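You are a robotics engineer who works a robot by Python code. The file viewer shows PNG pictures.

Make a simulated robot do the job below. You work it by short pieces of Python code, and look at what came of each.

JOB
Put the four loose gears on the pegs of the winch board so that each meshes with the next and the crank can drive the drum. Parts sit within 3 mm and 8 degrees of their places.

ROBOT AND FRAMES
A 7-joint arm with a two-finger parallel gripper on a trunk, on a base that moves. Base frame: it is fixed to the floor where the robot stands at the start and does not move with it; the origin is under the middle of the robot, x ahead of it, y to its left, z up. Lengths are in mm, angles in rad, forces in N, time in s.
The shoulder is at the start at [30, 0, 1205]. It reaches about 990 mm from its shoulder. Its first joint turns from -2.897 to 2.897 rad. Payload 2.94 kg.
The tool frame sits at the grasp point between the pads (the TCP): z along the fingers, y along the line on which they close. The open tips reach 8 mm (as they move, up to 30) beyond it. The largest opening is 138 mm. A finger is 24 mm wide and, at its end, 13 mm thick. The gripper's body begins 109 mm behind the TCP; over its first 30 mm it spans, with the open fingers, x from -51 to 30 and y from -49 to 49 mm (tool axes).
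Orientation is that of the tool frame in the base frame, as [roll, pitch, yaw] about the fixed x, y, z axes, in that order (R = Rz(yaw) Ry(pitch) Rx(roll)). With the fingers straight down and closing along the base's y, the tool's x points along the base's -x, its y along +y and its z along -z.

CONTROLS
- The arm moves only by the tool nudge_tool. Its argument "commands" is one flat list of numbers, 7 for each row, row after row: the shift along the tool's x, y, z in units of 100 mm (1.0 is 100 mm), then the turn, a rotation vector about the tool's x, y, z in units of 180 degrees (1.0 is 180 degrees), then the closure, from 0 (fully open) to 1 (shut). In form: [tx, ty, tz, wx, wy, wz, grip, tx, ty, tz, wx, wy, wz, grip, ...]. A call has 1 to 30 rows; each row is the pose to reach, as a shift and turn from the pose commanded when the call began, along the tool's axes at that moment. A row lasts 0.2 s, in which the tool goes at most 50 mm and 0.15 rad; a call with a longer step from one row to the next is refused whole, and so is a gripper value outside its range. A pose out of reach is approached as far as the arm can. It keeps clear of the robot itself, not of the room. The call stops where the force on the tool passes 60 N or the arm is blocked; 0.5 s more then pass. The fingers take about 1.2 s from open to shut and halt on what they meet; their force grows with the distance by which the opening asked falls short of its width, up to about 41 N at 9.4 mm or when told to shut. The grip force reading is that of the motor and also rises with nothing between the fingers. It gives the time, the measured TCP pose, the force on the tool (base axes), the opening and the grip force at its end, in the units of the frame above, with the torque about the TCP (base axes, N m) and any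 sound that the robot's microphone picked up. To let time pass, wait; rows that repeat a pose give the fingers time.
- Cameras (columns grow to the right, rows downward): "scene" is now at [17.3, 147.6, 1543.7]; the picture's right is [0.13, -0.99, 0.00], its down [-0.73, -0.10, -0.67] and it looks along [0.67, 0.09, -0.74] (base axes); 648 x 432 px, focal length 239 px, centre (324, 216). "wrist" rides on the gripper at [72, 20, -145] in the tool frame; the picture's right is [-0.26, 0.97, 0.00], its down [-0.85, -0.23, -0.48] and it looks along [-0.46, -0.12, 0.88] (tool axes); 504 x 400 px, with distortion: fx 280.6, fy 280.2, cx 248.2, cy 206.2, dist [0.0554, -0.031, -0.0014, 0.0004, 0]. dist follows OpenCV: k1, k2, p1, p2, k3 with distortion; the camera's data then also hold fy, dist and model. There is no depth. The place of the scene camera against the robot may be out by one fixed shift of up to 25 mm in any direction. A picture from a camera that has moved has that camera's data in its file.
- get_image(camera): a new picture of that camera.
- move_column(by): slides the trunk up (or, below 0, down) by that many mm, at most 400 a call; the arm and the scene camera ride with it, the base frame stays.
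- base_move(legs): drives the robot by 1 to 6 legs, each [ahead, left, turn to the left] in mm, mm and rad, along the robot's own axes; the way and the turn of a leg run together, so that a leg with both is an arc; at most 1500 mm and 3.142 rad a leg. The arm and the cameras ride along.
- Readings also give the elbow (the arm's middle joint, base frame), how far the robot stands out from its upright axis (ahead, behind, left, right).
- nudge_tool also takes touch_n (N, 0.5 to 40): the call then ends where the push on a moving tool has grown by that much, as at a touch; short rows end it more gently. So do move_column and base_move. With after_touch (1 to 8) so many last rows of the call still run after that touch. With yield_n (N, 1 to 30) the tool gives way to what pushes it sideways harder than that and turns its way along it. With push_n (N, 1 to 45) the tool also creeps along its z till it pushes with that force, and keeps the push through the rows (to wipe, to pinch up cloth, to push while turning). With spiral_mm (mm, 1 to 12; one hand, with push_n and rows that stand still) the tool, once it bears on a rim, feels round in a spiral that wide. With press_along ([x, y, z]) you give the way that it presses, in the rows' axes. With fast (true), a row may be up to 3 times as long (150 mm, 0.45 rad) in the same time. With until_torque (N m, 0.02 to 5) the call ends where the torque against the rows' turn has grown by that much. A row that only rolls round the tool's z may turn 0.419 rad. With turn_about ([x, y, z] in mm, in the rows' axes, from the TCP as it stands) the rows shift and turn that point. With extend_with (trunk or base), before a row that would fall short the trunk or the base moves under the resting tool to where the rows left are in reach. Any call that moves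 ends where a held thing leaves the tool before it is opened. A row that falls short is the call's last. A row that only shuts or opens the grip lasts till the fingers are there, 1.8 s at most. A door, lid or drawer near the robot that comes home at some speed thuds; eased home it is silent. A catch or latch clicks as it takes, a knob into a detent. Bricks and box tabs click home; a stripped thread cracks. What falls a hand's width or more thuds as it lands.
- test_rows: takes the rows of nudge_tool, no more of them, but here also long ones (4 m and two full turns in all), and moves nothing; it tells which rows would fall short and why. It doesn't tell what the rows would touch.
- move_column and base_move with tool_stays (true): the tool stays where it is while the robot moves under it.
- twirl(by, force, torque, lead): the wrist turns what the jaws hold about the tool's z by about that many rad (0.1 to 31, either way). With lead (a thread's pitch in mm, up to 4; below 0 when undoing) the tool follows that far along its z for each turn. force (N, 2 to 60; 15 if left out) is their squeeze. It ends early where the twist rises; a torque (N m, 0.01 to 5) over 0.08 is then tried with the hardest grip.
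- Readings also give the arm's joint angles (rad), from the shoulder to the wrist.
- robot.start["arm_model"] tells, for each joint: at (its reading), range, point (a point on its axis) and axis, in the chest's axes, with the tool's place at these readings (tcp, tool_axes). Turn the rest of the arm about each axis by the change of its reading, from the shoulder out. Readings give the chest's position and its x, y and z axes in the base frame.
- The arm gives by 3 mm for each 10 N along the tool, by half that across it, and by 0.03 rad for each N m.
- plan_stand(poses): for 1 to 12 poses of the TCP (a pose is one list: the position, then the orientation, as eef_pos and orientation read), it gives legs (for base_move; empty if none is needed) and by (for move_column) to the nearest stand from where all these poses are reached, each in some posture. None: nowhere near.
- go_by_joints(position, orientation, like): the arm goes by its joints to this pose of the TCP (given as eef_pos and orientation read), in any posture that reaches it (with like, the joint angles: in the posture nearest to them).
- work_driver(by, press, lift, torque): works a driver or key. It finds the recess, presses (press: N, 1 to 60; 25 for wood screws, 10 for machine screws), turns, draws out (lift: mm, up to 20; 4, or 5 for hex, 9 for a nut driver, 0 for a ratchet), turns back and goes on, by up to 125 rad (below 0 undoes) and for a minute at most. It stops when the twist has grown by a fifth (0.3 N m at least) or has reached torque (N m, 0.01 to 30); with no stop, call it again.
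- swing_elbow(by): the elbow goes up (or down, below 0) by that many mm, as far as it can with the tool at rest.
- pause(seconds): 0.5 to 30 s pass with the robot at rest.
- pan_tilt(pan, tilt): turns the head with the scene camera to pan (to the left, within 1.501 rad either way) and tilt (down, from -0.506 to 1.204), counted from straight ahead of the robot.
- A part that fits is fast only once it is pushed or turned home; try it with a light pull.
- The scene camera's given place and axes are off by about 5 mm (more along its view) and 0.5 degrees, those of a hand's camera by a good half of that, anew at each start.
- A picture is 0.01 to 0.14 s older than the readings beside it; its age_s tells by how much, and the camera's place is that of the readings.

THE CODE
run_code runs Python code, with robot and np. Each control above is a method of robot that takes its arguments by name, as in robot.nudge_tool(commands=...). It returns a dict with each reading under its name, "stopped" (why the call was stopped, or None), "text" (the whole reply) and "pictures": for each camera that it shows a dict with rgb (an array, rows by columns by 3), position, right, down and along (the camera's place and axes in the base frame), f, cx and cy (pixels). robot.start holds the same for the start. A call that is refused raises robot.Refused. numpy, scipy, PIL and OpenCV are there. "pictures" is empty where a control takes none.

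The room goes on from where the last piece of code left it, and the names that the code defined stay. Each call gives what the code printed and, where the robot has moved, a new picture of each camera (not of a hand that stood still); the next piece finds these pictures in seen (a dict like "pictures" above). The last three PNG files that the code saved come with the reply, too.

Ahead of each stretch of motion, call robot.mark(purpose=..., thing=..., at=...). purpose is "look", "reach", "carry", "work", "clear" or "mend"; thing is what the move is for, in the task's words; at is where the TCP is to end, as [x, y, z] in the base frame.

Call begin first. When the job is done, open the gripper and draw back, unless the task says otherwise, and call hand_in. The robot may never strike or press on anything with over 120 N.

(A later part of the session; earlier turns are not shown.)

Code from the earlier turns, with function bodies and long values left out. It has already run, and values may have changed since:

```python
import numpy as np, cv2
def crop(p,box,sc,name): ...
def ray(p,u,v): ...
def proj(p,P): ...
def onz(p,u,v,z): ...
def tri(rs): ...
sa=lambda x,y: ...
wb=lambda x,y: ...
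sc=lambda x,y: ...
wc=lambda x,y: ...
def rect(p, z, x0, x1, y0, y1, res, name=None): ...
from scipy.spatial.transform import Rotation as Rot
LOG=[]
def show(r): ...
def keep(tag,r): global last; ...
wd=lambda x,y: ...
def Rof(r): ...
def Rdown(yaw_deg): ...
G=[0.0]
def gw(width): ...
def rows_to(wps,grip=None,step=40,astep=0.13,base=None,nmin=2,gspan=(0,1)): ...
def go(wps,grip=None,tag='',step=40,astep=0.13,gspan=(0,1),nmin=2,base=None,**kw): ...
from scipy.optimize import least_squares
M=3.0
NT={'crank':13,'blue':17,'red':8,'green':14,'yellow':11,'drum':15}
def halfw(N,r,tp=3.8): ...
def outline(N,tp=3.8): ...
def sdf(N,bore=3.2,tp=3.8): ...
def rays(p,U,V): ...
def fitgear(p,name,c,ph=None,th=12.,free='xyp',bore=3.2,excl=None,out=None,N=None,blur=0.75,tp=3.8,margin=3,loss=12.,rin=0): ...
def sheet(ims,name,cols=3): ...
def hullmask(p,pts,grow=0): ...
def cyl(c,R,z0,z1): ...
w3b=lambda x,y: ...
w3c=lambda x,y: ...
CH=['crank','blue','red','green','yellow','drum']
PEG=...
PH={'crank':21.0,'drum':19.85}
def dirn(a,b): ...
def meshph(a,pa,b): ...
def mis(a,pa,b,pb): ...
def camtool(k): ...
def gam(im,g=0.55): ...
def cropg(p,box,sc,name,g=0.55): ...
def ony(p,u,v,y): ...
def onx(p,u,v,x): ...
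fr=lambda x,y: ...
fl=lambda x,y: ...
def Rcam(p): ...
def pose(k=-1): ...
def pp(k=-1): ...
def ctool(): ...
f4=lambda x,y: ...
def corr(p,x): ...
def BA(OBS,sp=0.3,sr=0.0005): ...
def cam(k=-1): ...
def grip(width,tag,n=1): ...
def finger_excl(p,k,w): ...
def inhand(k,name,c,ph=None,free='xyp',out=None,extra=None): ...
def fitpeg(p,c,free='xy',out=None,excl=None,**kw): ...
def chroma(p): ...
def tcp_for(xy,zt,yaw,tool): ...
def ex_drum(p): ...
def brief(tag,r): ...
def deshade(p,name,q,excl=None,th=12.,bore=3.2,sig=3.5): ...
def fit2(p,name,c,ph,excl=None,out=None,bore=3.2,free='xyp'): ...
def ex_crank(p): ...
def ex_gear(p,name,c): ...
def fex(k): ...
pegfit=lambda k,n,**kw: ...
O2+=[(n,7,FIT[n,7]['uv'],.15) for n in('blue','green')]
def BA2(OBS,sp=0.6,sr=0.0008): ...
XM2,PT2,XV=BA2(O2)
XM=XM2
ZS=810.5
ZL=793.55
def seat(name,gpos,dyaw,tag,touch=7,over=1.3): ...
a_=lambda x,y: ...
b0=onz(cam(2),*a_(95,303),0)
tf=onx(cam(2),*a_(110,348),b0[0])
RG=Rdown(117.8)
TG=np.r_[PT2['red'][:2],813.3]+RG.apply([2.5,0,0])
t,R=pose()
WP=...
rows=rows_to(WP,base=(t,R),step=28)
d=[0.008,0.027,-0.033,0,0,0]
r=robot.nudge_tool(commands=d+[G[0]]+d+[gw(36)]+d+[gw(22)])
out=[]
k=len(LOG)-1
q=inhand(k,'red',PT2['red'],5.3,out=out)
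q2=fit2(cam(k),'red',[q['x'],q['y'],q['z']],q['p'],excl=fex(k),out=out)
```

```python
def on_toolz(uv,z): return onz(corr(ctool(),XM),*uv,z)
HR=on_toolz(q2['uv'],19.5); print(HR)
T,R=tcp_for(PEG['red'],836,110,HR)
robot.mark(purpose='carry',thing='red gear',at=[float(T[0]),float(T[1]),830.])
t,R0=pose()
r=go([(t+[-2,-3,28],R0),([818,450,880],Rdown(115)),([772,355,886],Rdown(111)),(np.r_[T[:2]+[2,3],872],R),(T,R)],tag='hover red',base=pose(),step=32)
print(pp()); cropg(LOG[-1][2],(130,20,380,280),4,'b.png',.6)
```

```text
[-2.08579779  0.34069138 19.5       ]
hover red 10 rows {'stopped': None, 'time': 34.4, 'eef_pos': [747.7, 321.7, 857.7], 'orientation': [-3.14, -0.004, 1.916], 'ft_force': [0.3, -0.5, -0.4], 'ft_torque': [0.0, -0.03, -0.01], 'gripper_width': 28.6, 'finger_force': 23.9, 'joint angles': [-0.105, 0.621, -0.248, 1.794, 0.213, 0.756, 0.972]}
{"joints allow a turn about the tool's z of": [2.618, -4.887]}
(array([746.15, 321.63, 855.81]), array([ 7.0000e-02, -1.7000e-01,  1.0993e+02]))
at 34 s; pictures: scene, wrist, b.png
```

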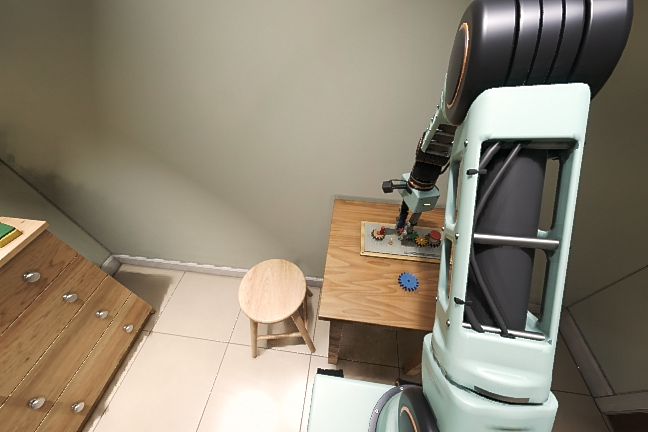

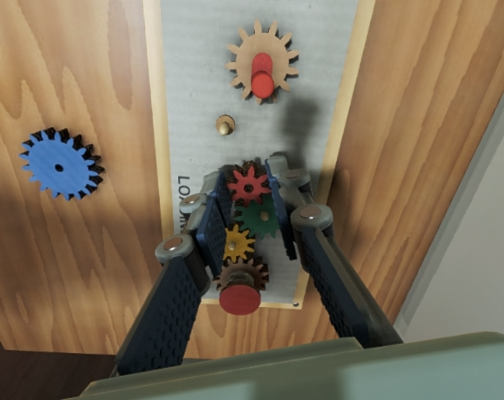

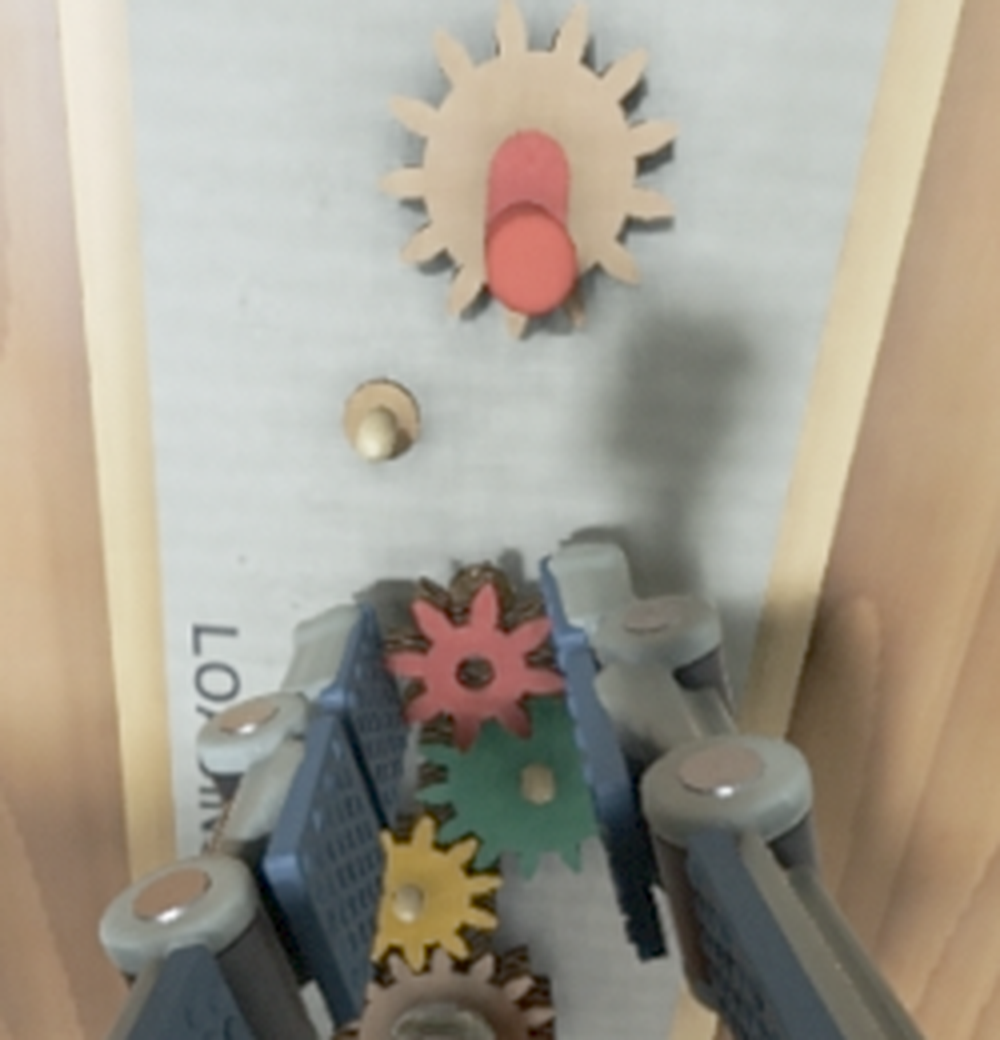

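```python
k=len(LOG)-1; p=cam(k); t,R=pose(k); out=[]
held=t+R.apply(HR); eh=ex_gear(p,'red',held)
def pegex(p,n): return hullmask(p,cyl(PEG[n],3.6,809,818),1)
qr=fit2(p,'red',held,42.5,excl=fex(k),out=out); print('red',qr)
def observe(k,seated,pegs,eh=False,loose=(),out=None):
    p=cam(k); O=[]; ph={}
    for n in pegs:
        q=pegfit(k,n,excl=fex(k)|eh,out=out); O.append(('peg'+n,k,q['uv'],.25)); print('peg',n,q['x'],q['y'])
    for n in seated:
        e=fex(k)|eh|(ex_crank(p) if n=='crank' else ex_drum(p) if n=='drum' else pegex(p,n))
        for m in CH:
            if abs(CH.index(m)-CH.index(n))==1 and m in PH: e=e|hullmask(p,cyl(PEG[m],M*(NT[m]/2+1),ZS,ZS))
        if n!='crank': e=e|hullmask(p,cyl((750.9,382),6,810,843),1)
        if n!='drum': e=e|hullmask(p,cyl(PEG['drum'],17.6,829,833),1)
        q=fit2(p,n,np.r_[PEG[n],ZS],PH[n],excl=e,bore=0,out=out); ph[n]=q['p']; print(n,q['x'],q['y'],q['p'],q['cost'])
        O.append((n if n in('crank','drum') else 'seat'+n,k,q['uv'],.2 if n=='crank' else .35))
    for n in loose:
        q=fit2(p,n,PT2[n],16.1,out=out); O.append((n,k,q['uv'],.15)); print('loose',n,q['x'],q['y'],q['p'])
    return O,ph
PH['green']=14.5
O,ph=observe(k,['crank','green','yellow','drum'],['blue'],eh,['blue'],out)
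O2+=O
O,_=observe(14,['crank','green','yellow','drum'],['blue','red'],False,['blue']); O2+=O
XM2,PT2,XV=BA2(O2)
for n,v in PT2.items(): print(n,v.round(2))
ck=corr(LOG[k][2],XV[k]); dz=ck['position'][2]-p['position'][2]
gpos=onz(ck,*qr['uv'],held[2]+dz); print('held',gpos,dz)
sheet(out,'a.png',4)
```

```text
red {'x': 747.184, 'y': 319.703, 'z': 836.3, 'p': 42.045, 't': 12.0, 'a': 0.0, 'b': 0.0, 'cost': 0.928, 'uv': array([248.26173054, 187.70903672])}
peg blue 727.9 349.45
crank 748.993 389.98 21.188 0.769
green 762.301 286.014 13.905 0.128
yellow 738.913 255.873 17.196 0.287
drum 748.722 218.01 22.851 0.503
loose blue 602.03 304.4 16.058
peg blue 728.65 350.74
peg red 749.09 318.44
crank 750.205 390.984 21.109 0.975
green 763.31 287.896 14.571 0.525
yellow 739.952 257.648 16.656 0.377
drum 749.678 219.569 22.952 0.401
loose blue 603.38 305.759 16.154
mount [-0.17  1.13  0.44  2.92  2.54 -2.66] rms 0.4
blue [603.41 305.48 793.43]
crank [750.46 390.9  810.44]
cranktop [750.89 381.9  842.31]
drum [749.97 219.19 810.47]
drumtop [750.58 219.   832.97]
green [579.3  153.29 793.43]
pegblue [729.36 350.54 798.65]
peggreen [763.58 287.71 798.64]
pegred [749.72 318.36 798.66]
pegyellow [740.12 257.54 798.64]
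red [850.81 507.69 793.43]
scrBR [810.9  172.03 789.81]
scrFR [684.25 171.4  789.54]
seatgreen [763.59 287.61 810.49]
seatyellow [740.11 257.34 810.49]
yellow [727.37 109.99 793.41]
held [748.53233703 320.64592964 836.09667133] -0.2032085907834471
at 34 s; pictures: a.png
```

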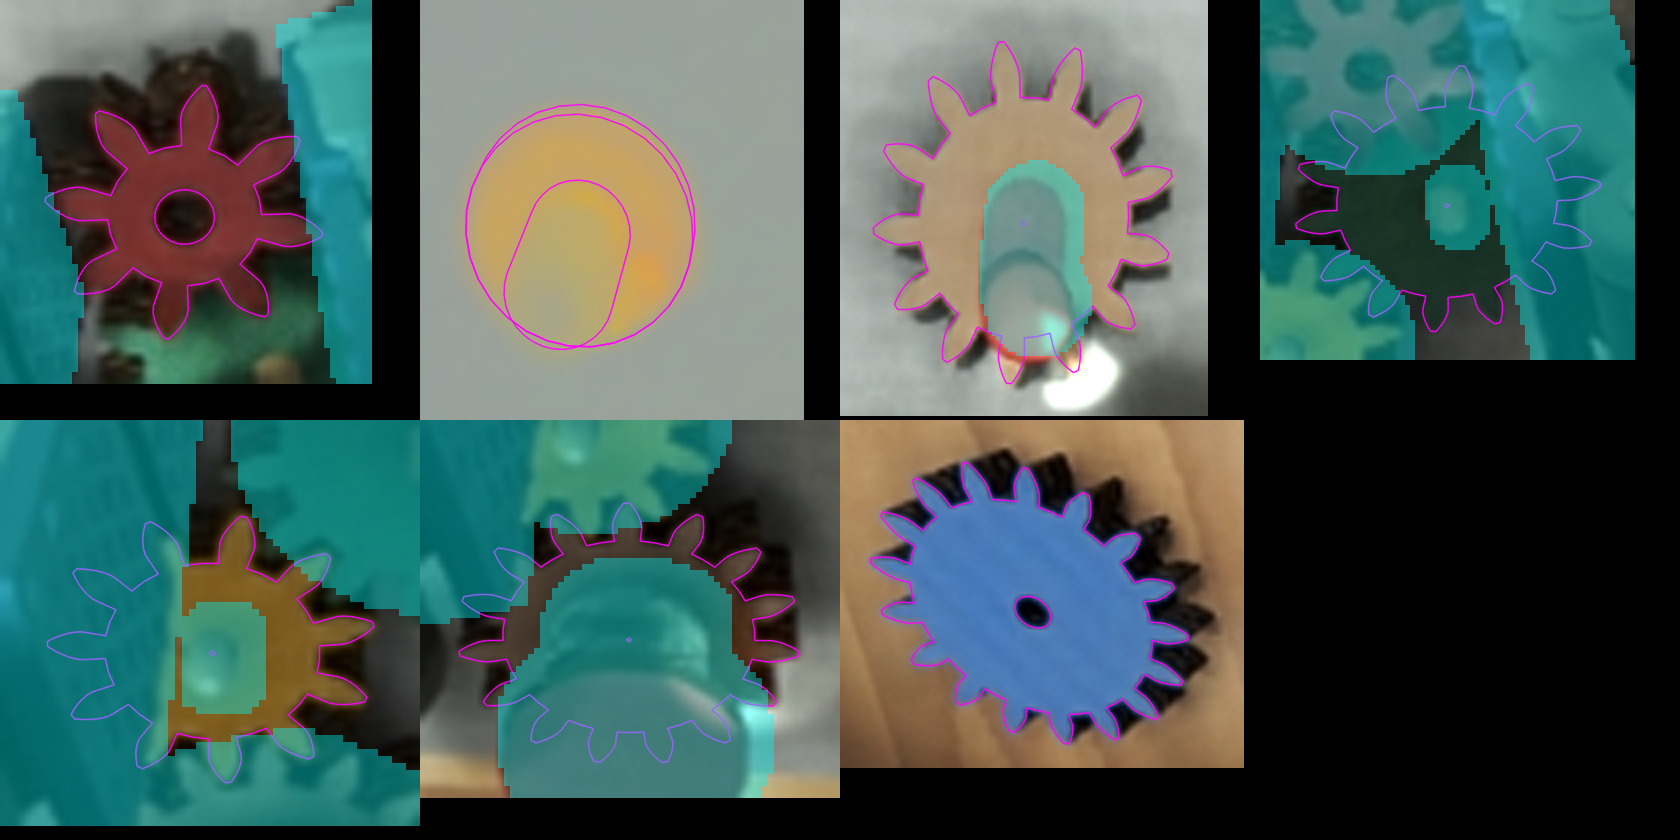

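```python
XM=XM2
PEG.update({n:PT2['peg'+n][:2] for n in CH[1:5]}); PEG.update(crank=PT2['crank'][:2],drum=PT2['drum'][:2])
PH.update(crank=21.15,green=14.3)
bl=meshph('crank',PH['crank'],'blue'); print('blue',bl,'red from crank',meshph('blue',bl,'red'),'red from green',meshph('green',PH['green'],'red'))
t,R=pose(); g=R.inv().apply(gpos-t); y0=R.as_euler('xyz',degrees=True)[2]
t=t+(gpos-held); g=R.inv().apply(gpos-t)
wp=[tcp_for(PEG['red'],z,y0+dy,g) for z,dy in((831.5,0.6),(818,0.8),(809.2,5.0))]
robot.mark(purpose='carry',thing='red gear',at=[float(x) for x in wp[-1][0]])
r=go(wp,tag='seat red',base=(t,R),step=4,touch_n=7); print(pp())
out=[]; t,R=pose(); k=len(LOG)-1
q=fit2(cam(k),'red',t+R.apply(HR),47,excl=fex(k)|pegex(cam(k),'red'),bore=0,out=out);print(q)
sheet(out,'a.png'); cropg(LOG[-1][2],(150,40,370,300),4,'b.png',.6)
```

```text
blue 9.223419206522788 red from crank 2.6455383172813782 red from green 41.926106138121156
seat red 8 rows {'stopped': None, 'time': 36.4, 'eef_pos': [747.8, 319.4, 831.0], 'orientation': [-3.138, 0.0, 2.005], 'ft_force': [-0.4, 2.8, 3.6], 'ft_torque': [0.08, 0.02, 0.02], 'gripper_width': 28.6, 'finger_force': 24.3, 'joint angles': [-0.077, 0.668, -0.216, 1.794, 0.204, 0.703, 0.888]}
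{"joints allow a turn about the tool's z of": [2.793, -4.887]}
(array([747.94, 321.31, 831.59]), array([1.5000e-01, 3.0000e-02, 1.1495e+02]))
{'x': 749.237, 'y': 319.579, 'z': 812.087, 'p': 1.734, 't': 12.0, 'a': 0.0, 'b': 0.0, 'cost': 0.611, 'uv': array([248.35990527, 187.65734474])}
at 36 s; pictures: scene, wrist, a.png, b.png
```

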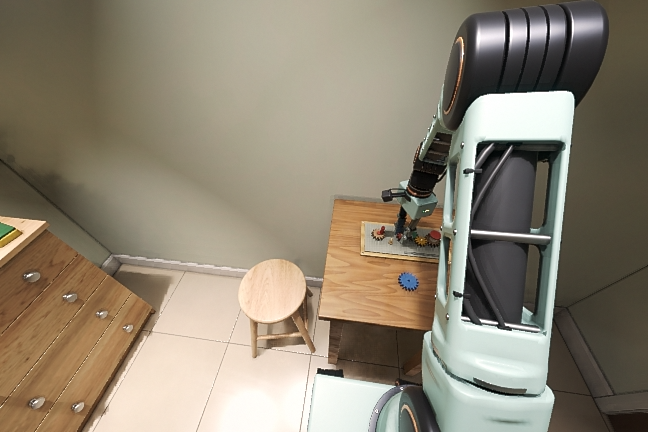

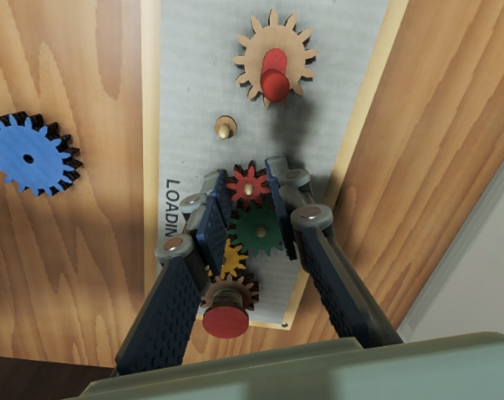

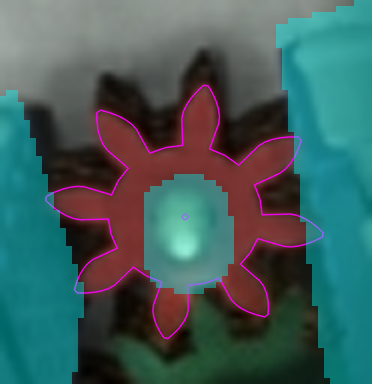

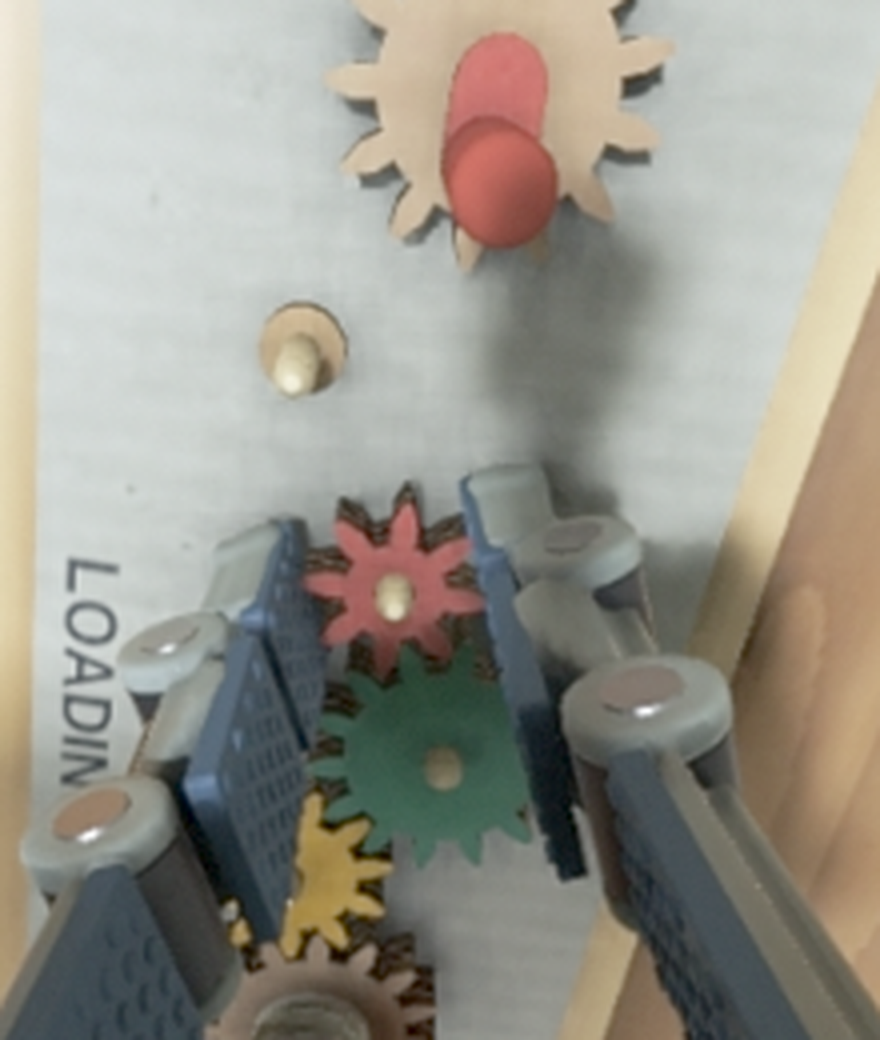

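```python
robot.mark(purpose='clear',thing='red gear',at=[747,320,862])
r=grip(38,'open red')
t,R=wp[-1]; print(t,pp())
RB=Rdown(95.5); TB=np.r_[PT2['blue'][:2],814.0]
robot.mark(purpose='reach',thing='blue gear',at=[float(x) for x in TB])
r=go([(t+[0,0,22],R),(t+[-14,-2,40],Rdown(112)),([640,309,860],Rdown(99)),(np.r_[TB[:2],834],RB),(TB,RB)],grip=gw(70),gspan=(.2,.6),tag='at blue',base=(t,R),step=28); print(pp())
out=[];k=len(LOG)-1
print(inhand(k,'blue',PT2['blue'],16.1,out=out)); sheet(out,'a.png')
```

```text
open red {'stopped': None, 'time': 36.9, 'eef_pos': [748.6, 320.3, 829.2], 'ft_force': [0.1, 0.2, 1.0], 'ft_torque': [0.0, 0.02, 0.04], 'gripper_width': 38.5, 'finger_force': 0.6}
[748.52798235 320.1089616  828.7       ] (array([748.62, 319.75, 828.61]), array([2.20e-01, 2.00e-02, 1.15e+02]))
at blue 9 rows {'stopped': None, 'time': 39.2, 'eef_pos': [601.6, 306.2, 813.5], 'orientation': [3.137, 0.005, 1.671], 'ft_force': [-0.6, 0.4, -0.2], 'ft_torque': [-0.02, -0.03, -0.01], 'gripper_width': 69.7, 'finger_force': 0.0, 'joint angles': [-0.08, 0.463, -0.272, 2.309, 0.305, 0.398, 1.026]}
{"joints allow a turn about the tool's z of": [2.793, -5.411]}
(array([601.68, 306.47, 812.62]), array([-0.26,  0.17, 95.76]))
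{'x': 603.355, 'y': 306.028, 'z': 793.432, 'p': 16.128, 't': 12.0, 'a': 0.0, 'b': 0.0, 'cost': 0.908, 'uv': array([249.28696781, 185.32707603]), 'tool': array([-0.55,  1.53, 19.2 ]), 'rel': np.float64(5.08)}
at 39 s; pictures: scene, wrist, a.png
```

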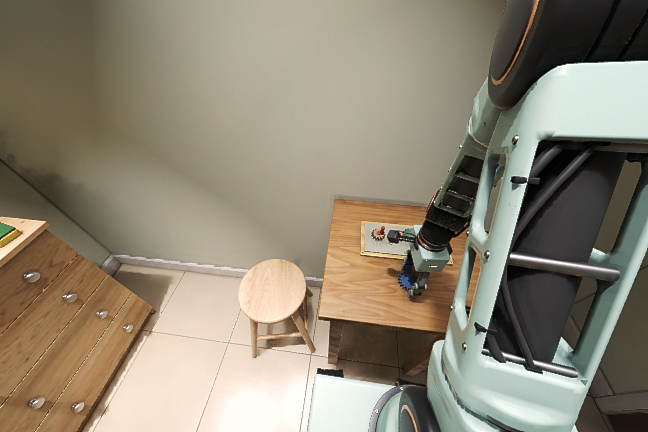

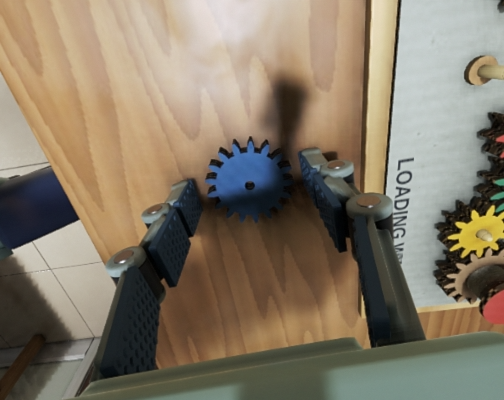

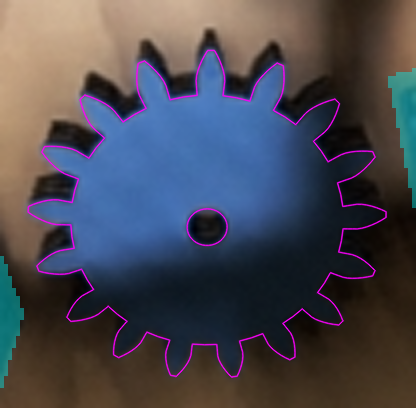

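```python
r=grip(50.7,'grip blue')
k=len(LOG)-1; q=inhand(k,'blue',PT2['blue'],16.1)
qb=fit2(cam(k),'blue',[q['x'],q['y'],q['z']],q['p'],excl=fex(k)); print(q,qb,pp())
assert 54<r['gripper_width']<59 and r['finger_force']>10
zt=(np.mean([pose(k)[0][2],pose(k-1)[0][2],r['eef_pos'][2],LOG[k-1][1]['eef_pos'][2]]))-ZL
HB=on_toolz(qb['uv'],zt); relb=(qb['p']-pp()[1][2])%(360/17); print(HB,relb)
yaw=9.4-relb+4*360/17; print(yaw)
T,R=tcp_for(PEG['blue'],836,yaw,HB)
robot.mark(purpose='carry',thing='blue gear',at=[float(T[0]),float(T[1]),830.])
t,R0=pose()
r=go([(t+[3,1,26],R0),([660,326,864],Rdown(92)),(np.r_[T[:2]-[12,5],865],R),(T,R)],tag='hover blue',base=pose(),step=30)
print(pp()); cropg(LOG[-1][2],(130,40,380,300),4,'b.png',.6)
```

```text
grip blue {'stopped': None, 'time': 39.9, 'eef_pos': [601.6, 306.2, 813.8], 'ft_force': [-0.2, 0.7, -0.4], 'ft_torque': [-0.01, 0.01, 0.01], 'gripper_width': 56.6, 'finger_force': 20.1}
{'x': 602.17, 'y': 303.962, 'z': 793.432, 'p': 16.028, 't': 12.0, 'a': 0.0, 'b': 0.0, 'cost': 0.827, 'uv': array([247.67784286, 185.08080199]), 'tool': array([-0.88,  0.37, 20.99]), 'rel': np.float64(5.44)} {'x': 602.239, 'y': 304.053, 'z': 793.432, 'p': 16.163, 't': 12.0, 'a': 0.0, 'b': 0.0, 'cost': 0.481, 'uv': array([247.75910351, 184.93714855])} (array([601.61, 304.89, 814.41]), array([-0.26,  0.24, 95.3 ]))
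[-0.39107218  0.56130876 20.03318437] 5.5688823529411735
88.537
hover blue 7 rows {'stopped': None, 'time': 41.8, 'eef_pos': [729.8, 351.0, 854.0], 'orientation': [-3.138, 0.001, 1.544], 'ft_force': [0.3, 0.2, 0.6], 'ft_torque': [0.02, -0.04, 0.01], 'gripper_width': 56.6, 'finger_force': 19.1, 'joint angles': [-0.241, 0.599, -0.34, 1.862, 0.284, 0.735, 1.34]}
{"joints allow a turn about the tool's z of": [2.269, -5.411]}
(array([731.91, 351.04, 854.57]), array([ 3.300e-01, -4.000e-02,  8.858e+01]))
at 42 s; pictures: scene, wrist, b.png
```

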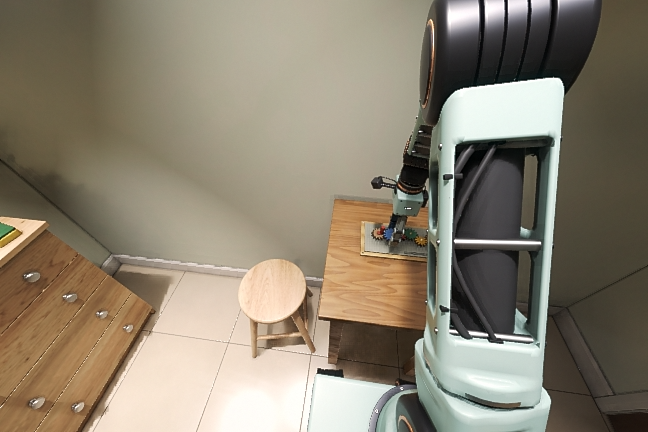

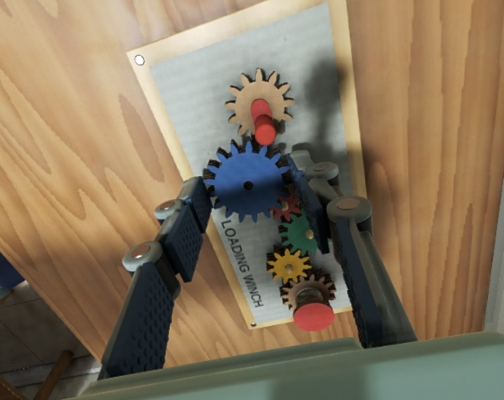

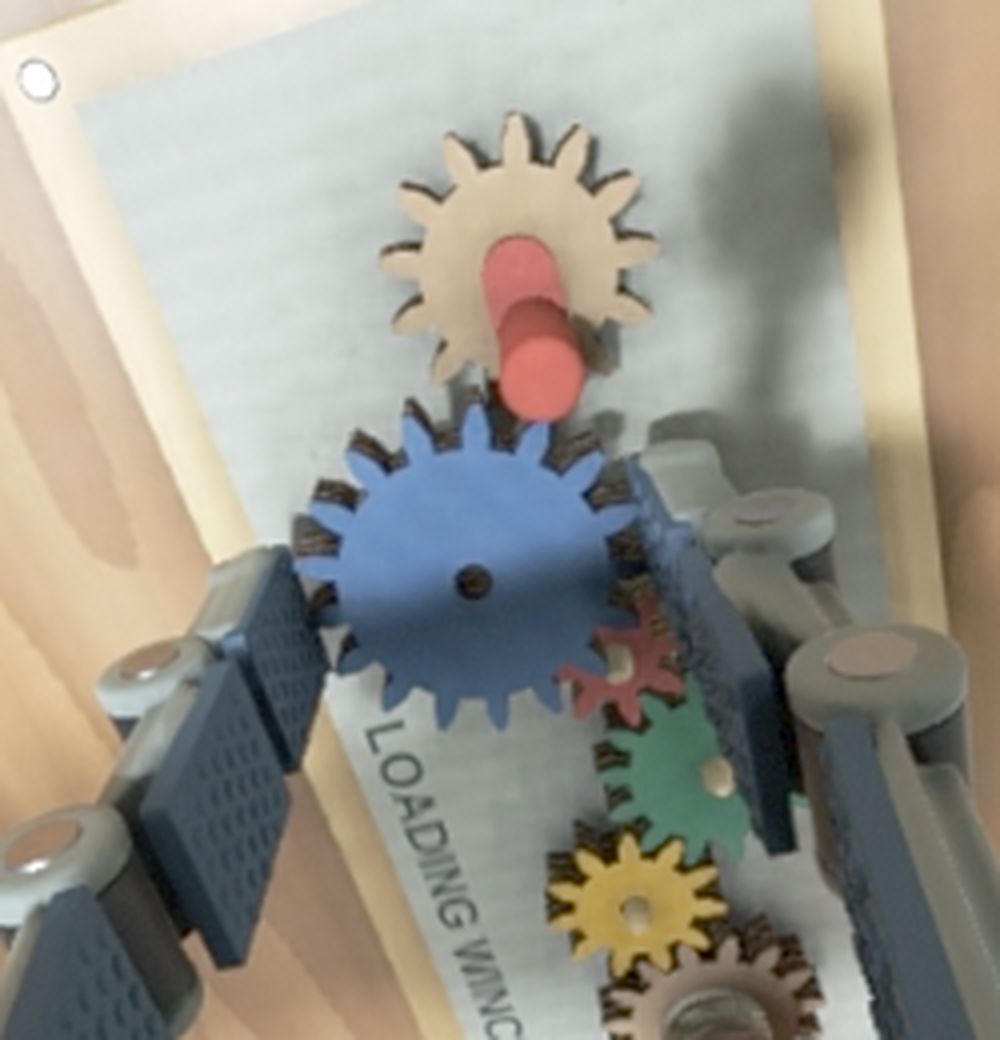

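```python
k=len(LOG)-1; p=cam(k); t,R=pose(k); out=[]
held=t+R.apply(HB)
qb=fit2(p,'blue',held,9.4,excl=fex(k)|hullmask(p,cyl((750.9,382),6,835,843),1),out=out); print('blue',qb)
# exact silhouette of the held gear
eh=np.zeros(p['rgb'].shape[:2],np.uint8)
ol=Rot.from_euler('z',qb['p'],degrees=True).apply(np.c_[outline(17),np.zeros(len(outline(17)))])+[qb['x'],qb['y'],qb['z']]
for dz in np.linspace(0,12,13): cv2.fillPoly(eh,[np.round(proj(p,ol-[0,0,dz])).astype(np.int32)],1)
eh=cv2.dilate(eh,np.ones((3,3),np.uint8))>0
PH['red']=1.7; PH['green']=14.0
O,ph=observe(k,['crank','green','yellow','drum'],[],eh,[],out); O2+=O
kk=[i for i,l in enumerate(LOG) if l[0]=='open red'][0]
O,ph_=observe(kk,['crank','red','green'],['blue'],False,[],out); O2+=O
XM2,PT2,XV=BA2(O2)
ck=corr(LOG[k][2],XV[k]); dz=ck['position'][2]-p['position'][2]
gpos=onz(ck,*qb['uv'],held[2]+dz); print('held',gpos,dz,'peg',PT2['pegblue'])
qr=fitgear(ck,'red',np.r_[PT2['pegred'][:2],ZS],1.7,free='p',excl=fex(k)|eh|pegex(ck,'red'),bore=0,out=out); print('red',qr)
PEG.update({n:PT2['peg'+n][:2] for n in CH[1:5]}); PEG.update(crank=PT2['crank'][:2],drum=PT2['drum'][:2])
print('blue from crank',meshph('crank',ph['crank'],'blue'),'from red',meshph('red',qr['p'],'blue'),meshph('red',ph_['red'],'blue'))
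sheet(out,'a.png',4)
```

```text
blue {'x': 732.265, 'y': 350.719, 'z': 834.537, 'p': 9.672, 't': 12.0, 'a': 0.0, 'b': 0.0, 'cost': 0.557, 'uv': array([247.61030105, 184.87114642])}
crank 751.519 390.064 21.038 0.806
green 764.202 286.8 13.8 0.282
yellow 740.877 256.741 16.51 0.424
drum 750.694 218.579 22.904 0.784
peg blue 729.48 350.71
crank 750.649 391.072 21.24 0.666
red 749.947 318.398 2.035 0.409
green 763.533 287.908 14.134 0.131
mount [-0.32  1.13  0.5   2.72  2.64 -2.45] rms 0.41
held [731.35582803 351.36999924 834.56059728] 0.024081216634272096 peg [729.34695541 350.4564567  798.64876626]
red {'x': 749.695, 'y': 318.264, 'z': 810.5, 'p': 2.099, 't': 12.0, 'a': 0.0, 'b': 0.0, 'cost': 0.489, 'uv': array([283.24259088, 203.92940972])}
blue from crank 9.159483172770226 from red 9.44685886603683 9.47697651309566
at 42 s; pictures: a.png
```

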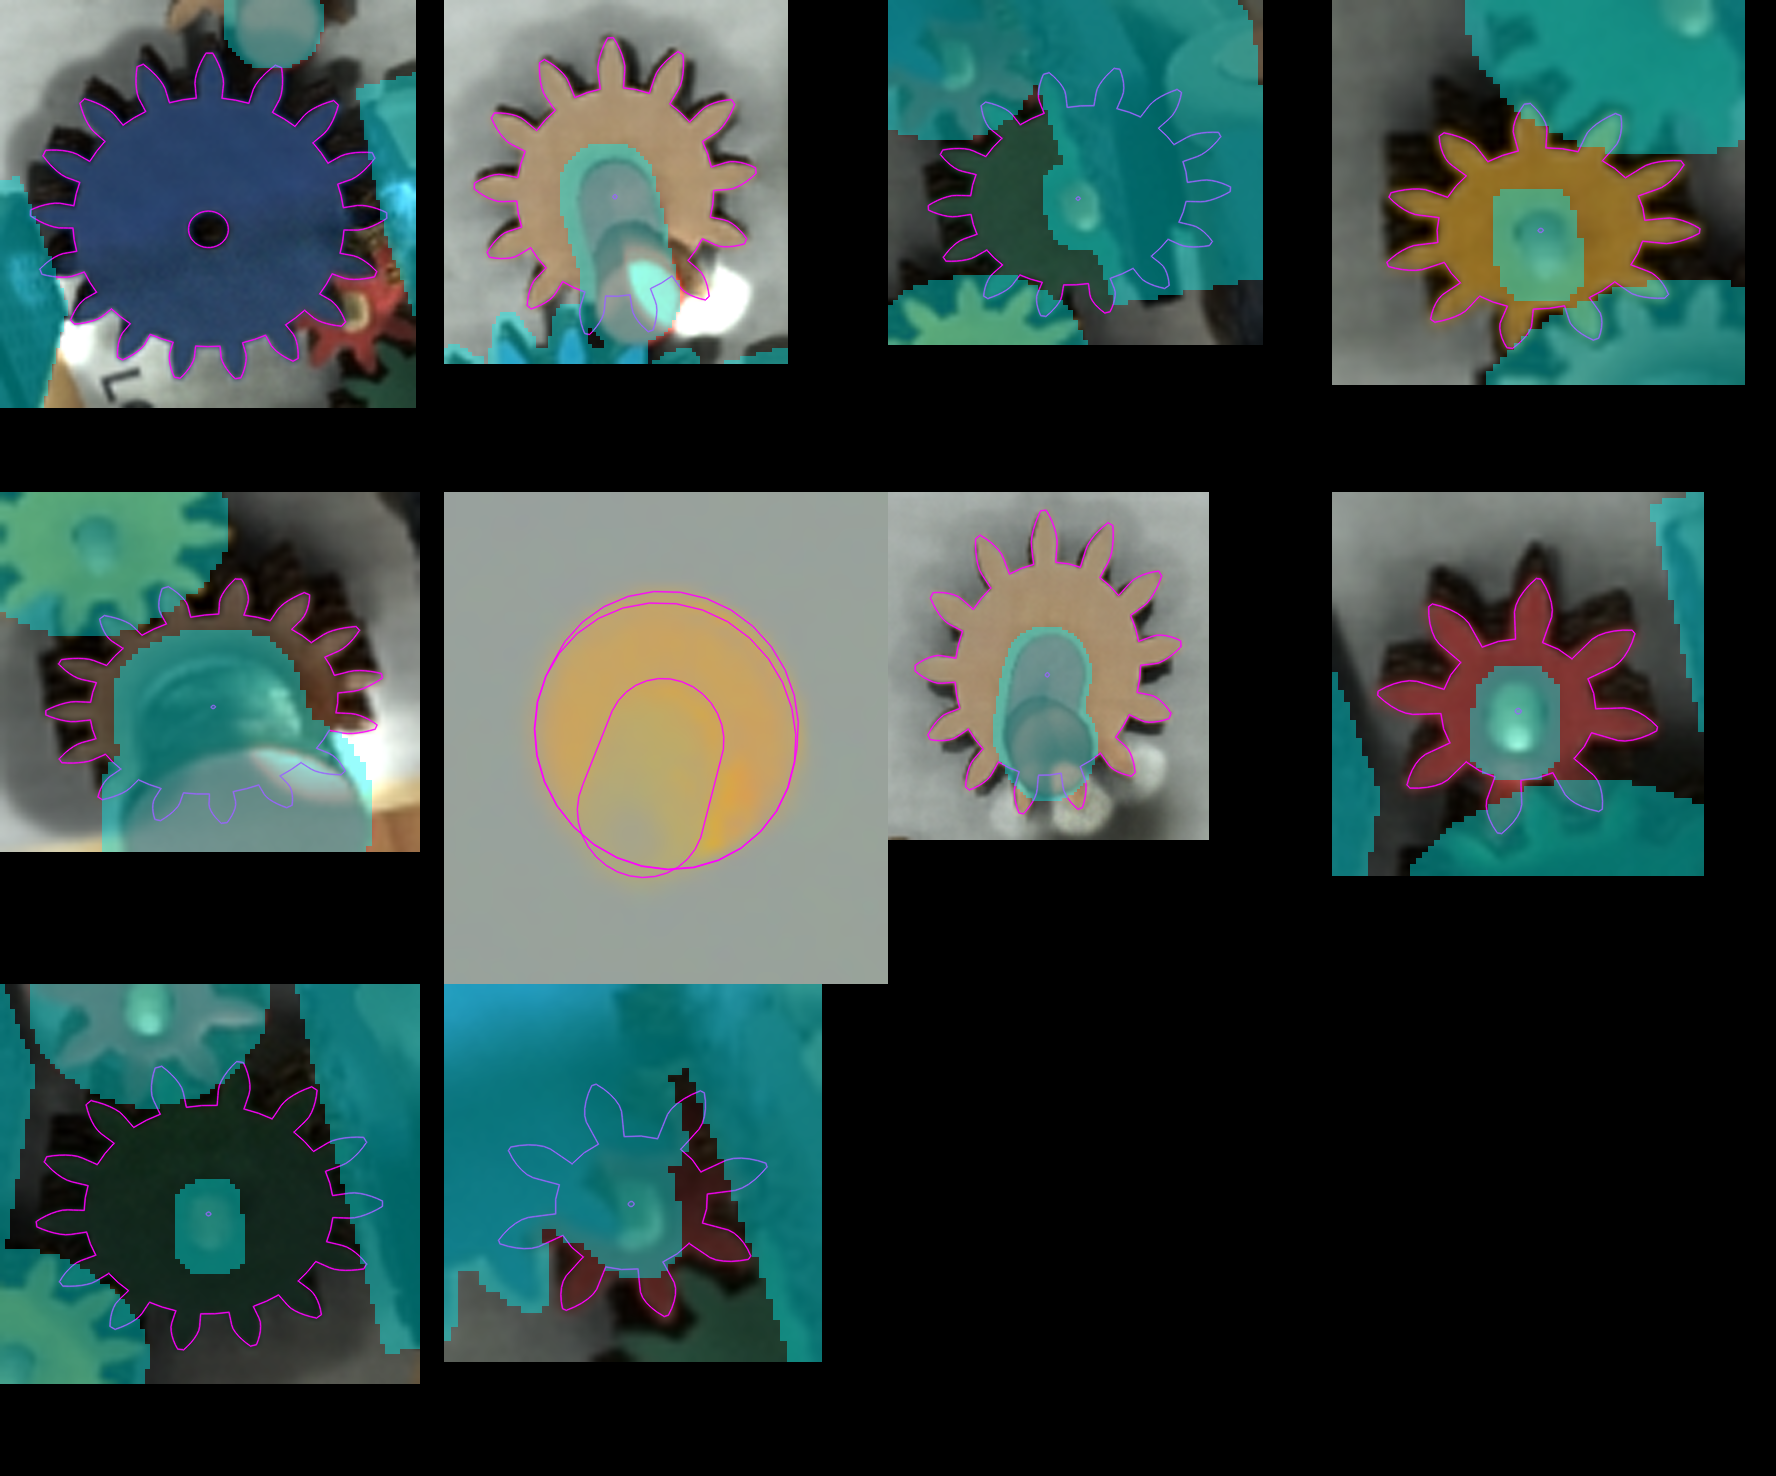

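```python
XM=XM2; PH.update(red=2.05,green=14.0)
t,R=pose(); y0=R.as_euler('xyz',degrees=True)[2]
t=t+(gpos-held); g=R.inv().apply(gpos-t)
wp=[tcp_for(PEG['blue'],z,y0-0.35,g) for z in(830.5,809.0)]
robot.mark(purpose='carry',thing='blue gear',at=[float(x) for x in wp[-1][0]])
r=go(wp,tag='seat blue',base=(t,R),step=4,touch_n=7); print(pp())
out=[]; t,R=pose(); k=len(LOG)-1
q=fit2(cam(k),'blue',t+R.apply(HB),9.3,excl=fex(k)|pegex(cam(k),'blue'),bore=0,out=out);print(q)
sheet(out,'a.png'); cropg(LOG[-1][2],(130,60,380,340),4,'b.png',.6)
```

```text
seat blue 8 rows {'stopped': None, 'time': 43.6, 'eef_pos': [728.0, 350.4, 830.6], 'orientation': [3.137, -0.002, 1.545], 'ft_force': [-0.8, 0.4, 4.1], 'ft_torque': [-0.02, 0.02, 0.02], 'gripper_width': 56.6, 'finger_force': 19.0, 'joint angles': [-0.223, 0.635, -0.319, 1.887, 0.311, 0.661, 1.316]}
{"joints allow a turn about the tool's z of": [2.269, -5.411]}
(array([727.43, 350.48, 830.08]), array([-0.24, -0.11, 88.57]))
{'x': 727.965, 'y': 350.121, 'z': 810.053, 'p': 9.233, 't': 12.0, 'a': 0.0, 'b': 0.0, 'cost': 0.601, 'uv': array([247.79209571, 184.89955644])}
at 44 s; pictures: scene, wrist, a.png, b.png
```

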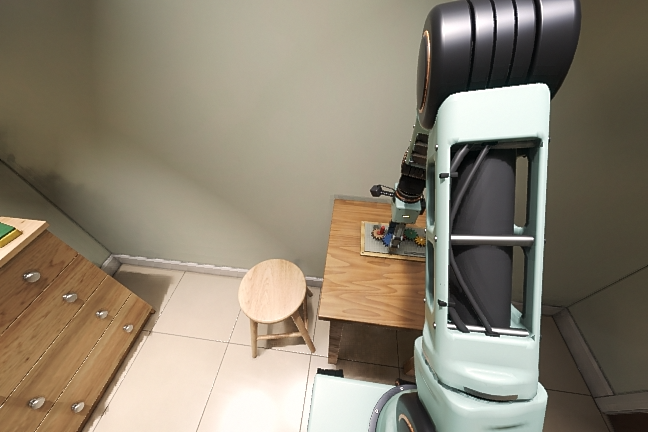

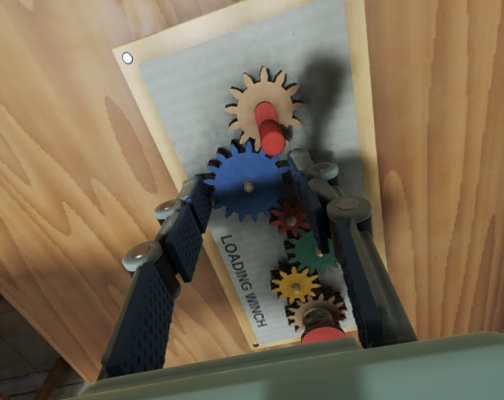

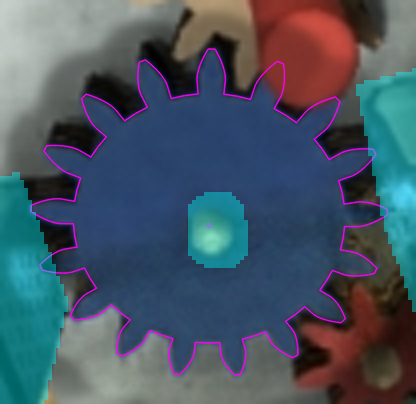

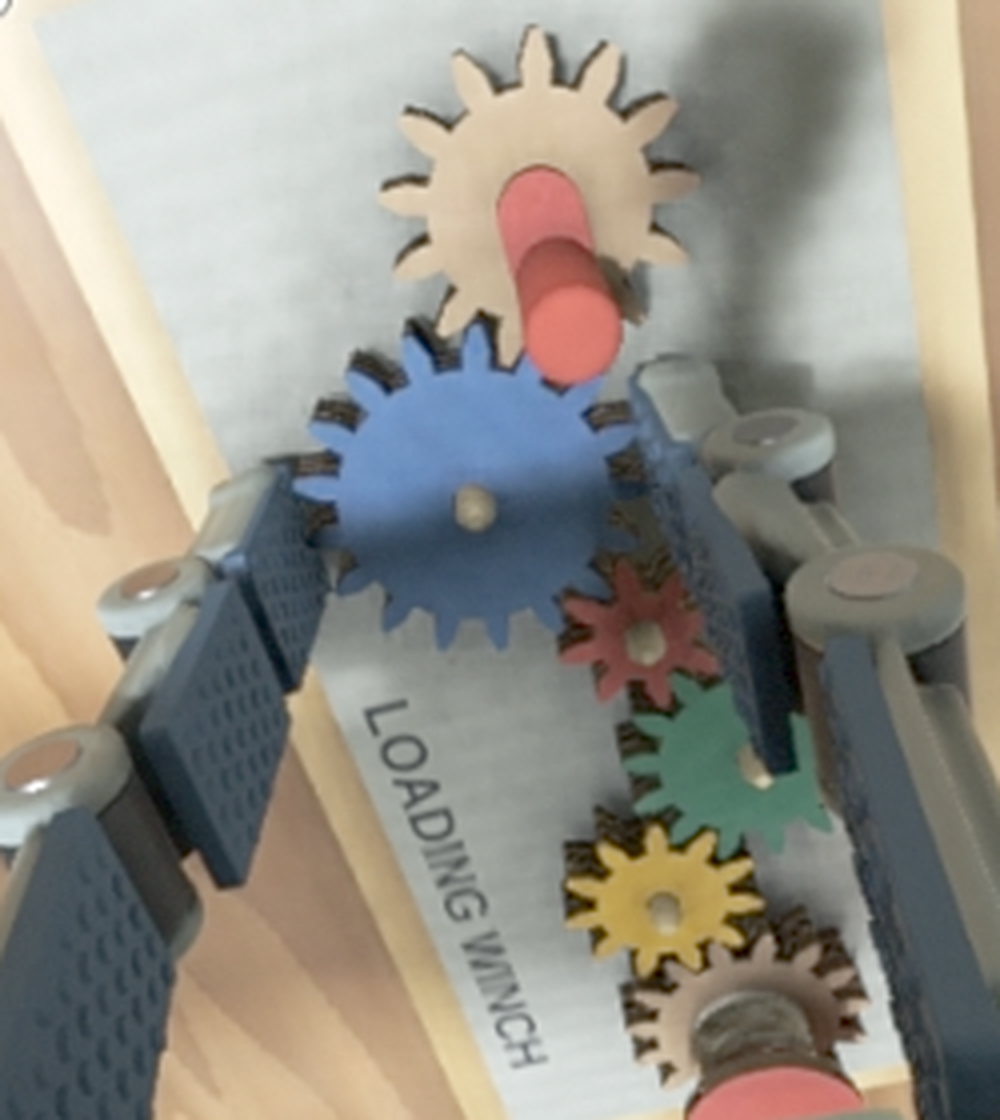

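```python
robot.mark(purpose='clear',thing='blue gear',at=[690,320,925])
r=grip(67,'open blue')
t,R=wp[-1]
r=go([(t+[0,0,28],R),(t+[-5,-4,60],R),([690,320,925],Rdown(92))],grip=0.0,gspan=(.4,.9),tag='clear',base=(t,R),step=26); print(pp())
k=len(LOG)-1
rect(cam(k),ZS,690,810,180,425,0.2,'a.png')
crop(seen['scene'],(340,200,480,310),6,'c.png') if False else None
```

```text
open blue {'stopped': None, 'time': 44.6, 'eef_pos': [727.9, 350.4, 830.6], 'ft_force': [-0.4, 0.0, 0.6], 'ft_torque': [-0.03, -0.01, 0.03], 'gripper_width': 66.4, 'finger_force': 0.7}
clear 6 rows {'stopped': None, 'time': 46.3, 'eef_pos': [688.4, 318.2, 926.0], 'orientation': [3.137, -0.002, 1.608], 'ft_force': [-0.7, -0.4, -0.9], 'ft_torque': [-0.04, 0.02, 0.0], 'gripper_width': 137.9, 'finger_force': 0.0, 'joint angles': [-0.225, 0.38, -0.396, 1.972, 0.199, 0.822, 1.257]}
{"joints allow a turn about the tool's z of": [2.443, -5.411]}
(array([689.88, 318.79, 924.6 ]), array([-3.300e-01, -7.000e-02,  9.219e+01]))
at 46 s; pictures: scene, wrist, a.png
```

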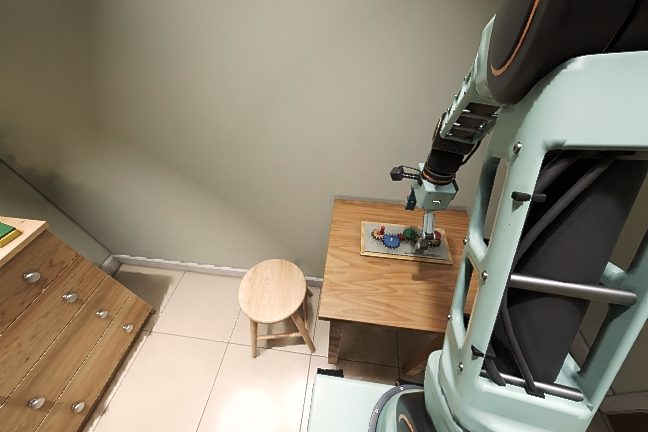

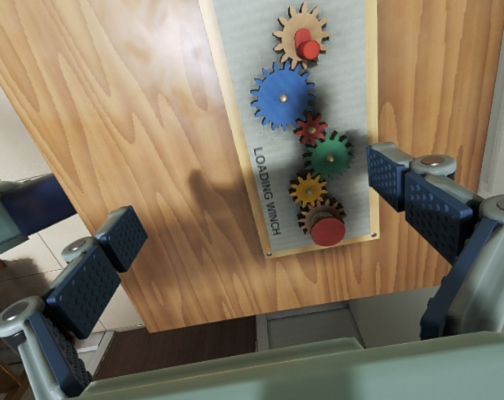

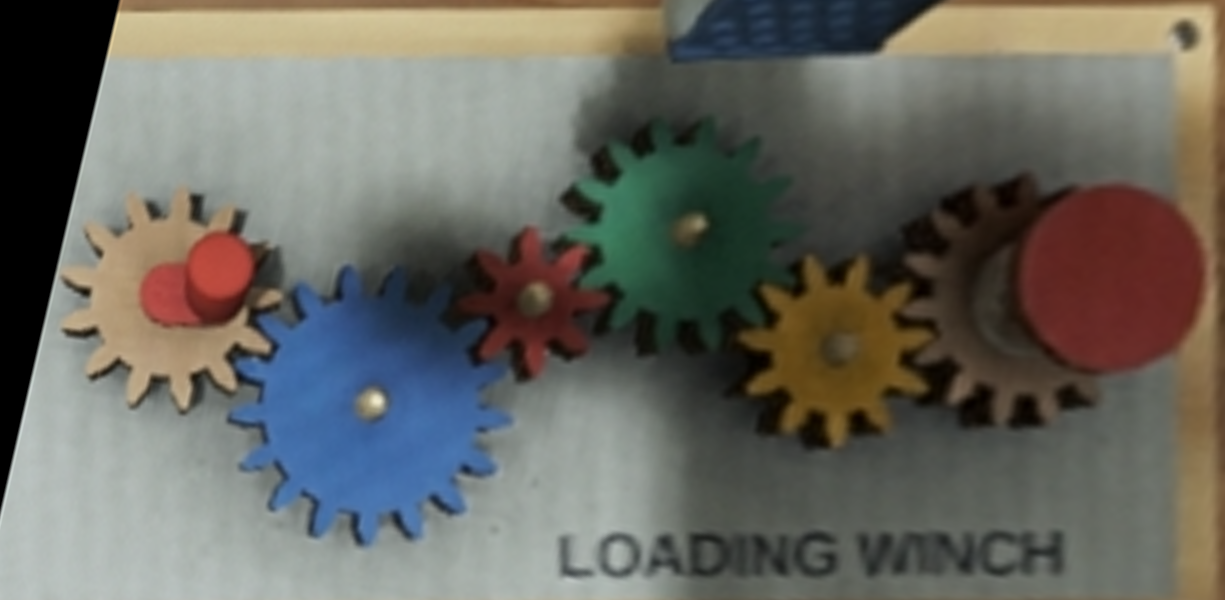

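```python
k=len(LOG)-1; PH['blue']=9.3; out=[]
kb=[i for i,l in enumerate(LOG) if l[0]=='open blue'][0]
def regview(k,O):
    def res(e): 
        c=corr(LOG[k][2],XM+e*[1,1,1,.001,.001,.001])
        return np.r_[np.concatenate([(proj(c,PT2[n])[0]-uv)/sg for n,_,uv,sg in O if n in('crank','drum')]),e[:3]/.7,e[3:]/.8]
    return corr(LOG[k][2],XM+least_squares(res,np.zeros(6)).x*[1,1,1,.001,.001,.001])
O,ph=observe(k,CH,[],False,[],out); ck=regview(k,O)
for n,_,uv,_ in O:
    nm=n.replace('seat',''); P=onz(ck,*uv,ZS); print(nm,'off its axis (mm)',(P[:2]-PEG[nm]).round(2))
for a,b in zip(CH,CH[1:]): print(a,b,'phase error (teeth)',round(mis(a,ph[a],b,ph[b]),3),'gap over pitch radii',round(np.linalg.norm(PEG[a]-PEG[b])-1.5*(NT[a]+NT[b]),2))
# heights: oblique scene view is coarse; use the wrist view from the blue gear's pick-up and the release view
O_b,_=observe(kb,['crank','blue','red','green','yellow'],[],False,[]); cb=regview(kb,O_b)
for n,_,uv,_ in O_b:
    nm=n.replace('seat',''); o,d=ray(cb,*uv); s_=((PEG[nm]-o[:2])@d[:2])/(d[:2]@d[:2]); print(nm,'top z where the ray meets the peg axis',round((o+s_*d)[2],1))
for n in CH[1:5]:
    e=pegex(cb,n)|fex(kb)
    for m in CH:
        if abs(CH.index(m)-CH.index(n))==1: e=e|hullmask(cb,cyl(PEG[m],M*(NT[m]/2+1),ZS,ZS))
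    q=fit2(cb,n,np.r_[PEG[n],ZS],PH[n],excl=e|ex_crank(cb),bore=0,free='xypab'); print(n,'tilt',q['a'],q['b'])
```

```text
crank 750.37 391.021 20.599 0.678
blue 729.113 350.856 9.443 0.402
red 749.826 318.599 3.132 0.575
green 763.611 288.043 13.897 0.259
yellow 740.174 257.932 16.628 0.338
drum 750.002 219.745 23.119 0.341
crank off its axis (mm) [-0.03 -0.  ]
blue off its axis (mm) [-0.17  0.09]
red off its axis (mm) [ 0.21 -0.01]
green off its axis (mm) [0.17 0.03]
yellow off its axis (mm) [0.15 0.05]
drum off its axis (mm) [0.16 0.13]
crank blue phase error (teeth) -0.002 gap over pitch radii 0.51
blue red phase error (teeth) 0.023 gap over pitch radii 0.58
red green phase error (teeth) 0.124 gap over pitch radii 0.62
green yellow phase error (teeth) -0.072 gap over pitch radii 0.7
yellow drum phase error (teeth) -0.067 gap over pitch radii 0.55
crank 749.514 390.476 21.008 0.747
blue 728.054 350.365 9.408 0.425
red 748.646 317.878 2.279 0.224
green 762.358 287.232 13.556 0.363
yellow 739.074 257.33 16.642 0.485
crank top z where the ray meets the peg axis 810.5
blue top z where the ray meets the peg axis 810.3
red top z where the ray meets the peg axis 810.7
green top z where the ray meets the peg axis 810.6
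yellow top z where the ray meets the peg axis 810.3
blue tilt 0.801 -0.219
red tilt 0.148 1.719
green tilt 0.366 1.252
yellow tilt -0.097 -0.028
at 46 s; pictures: none, as the robot has not moved
```

Request:
hand_in()

```text
Handed in.
```

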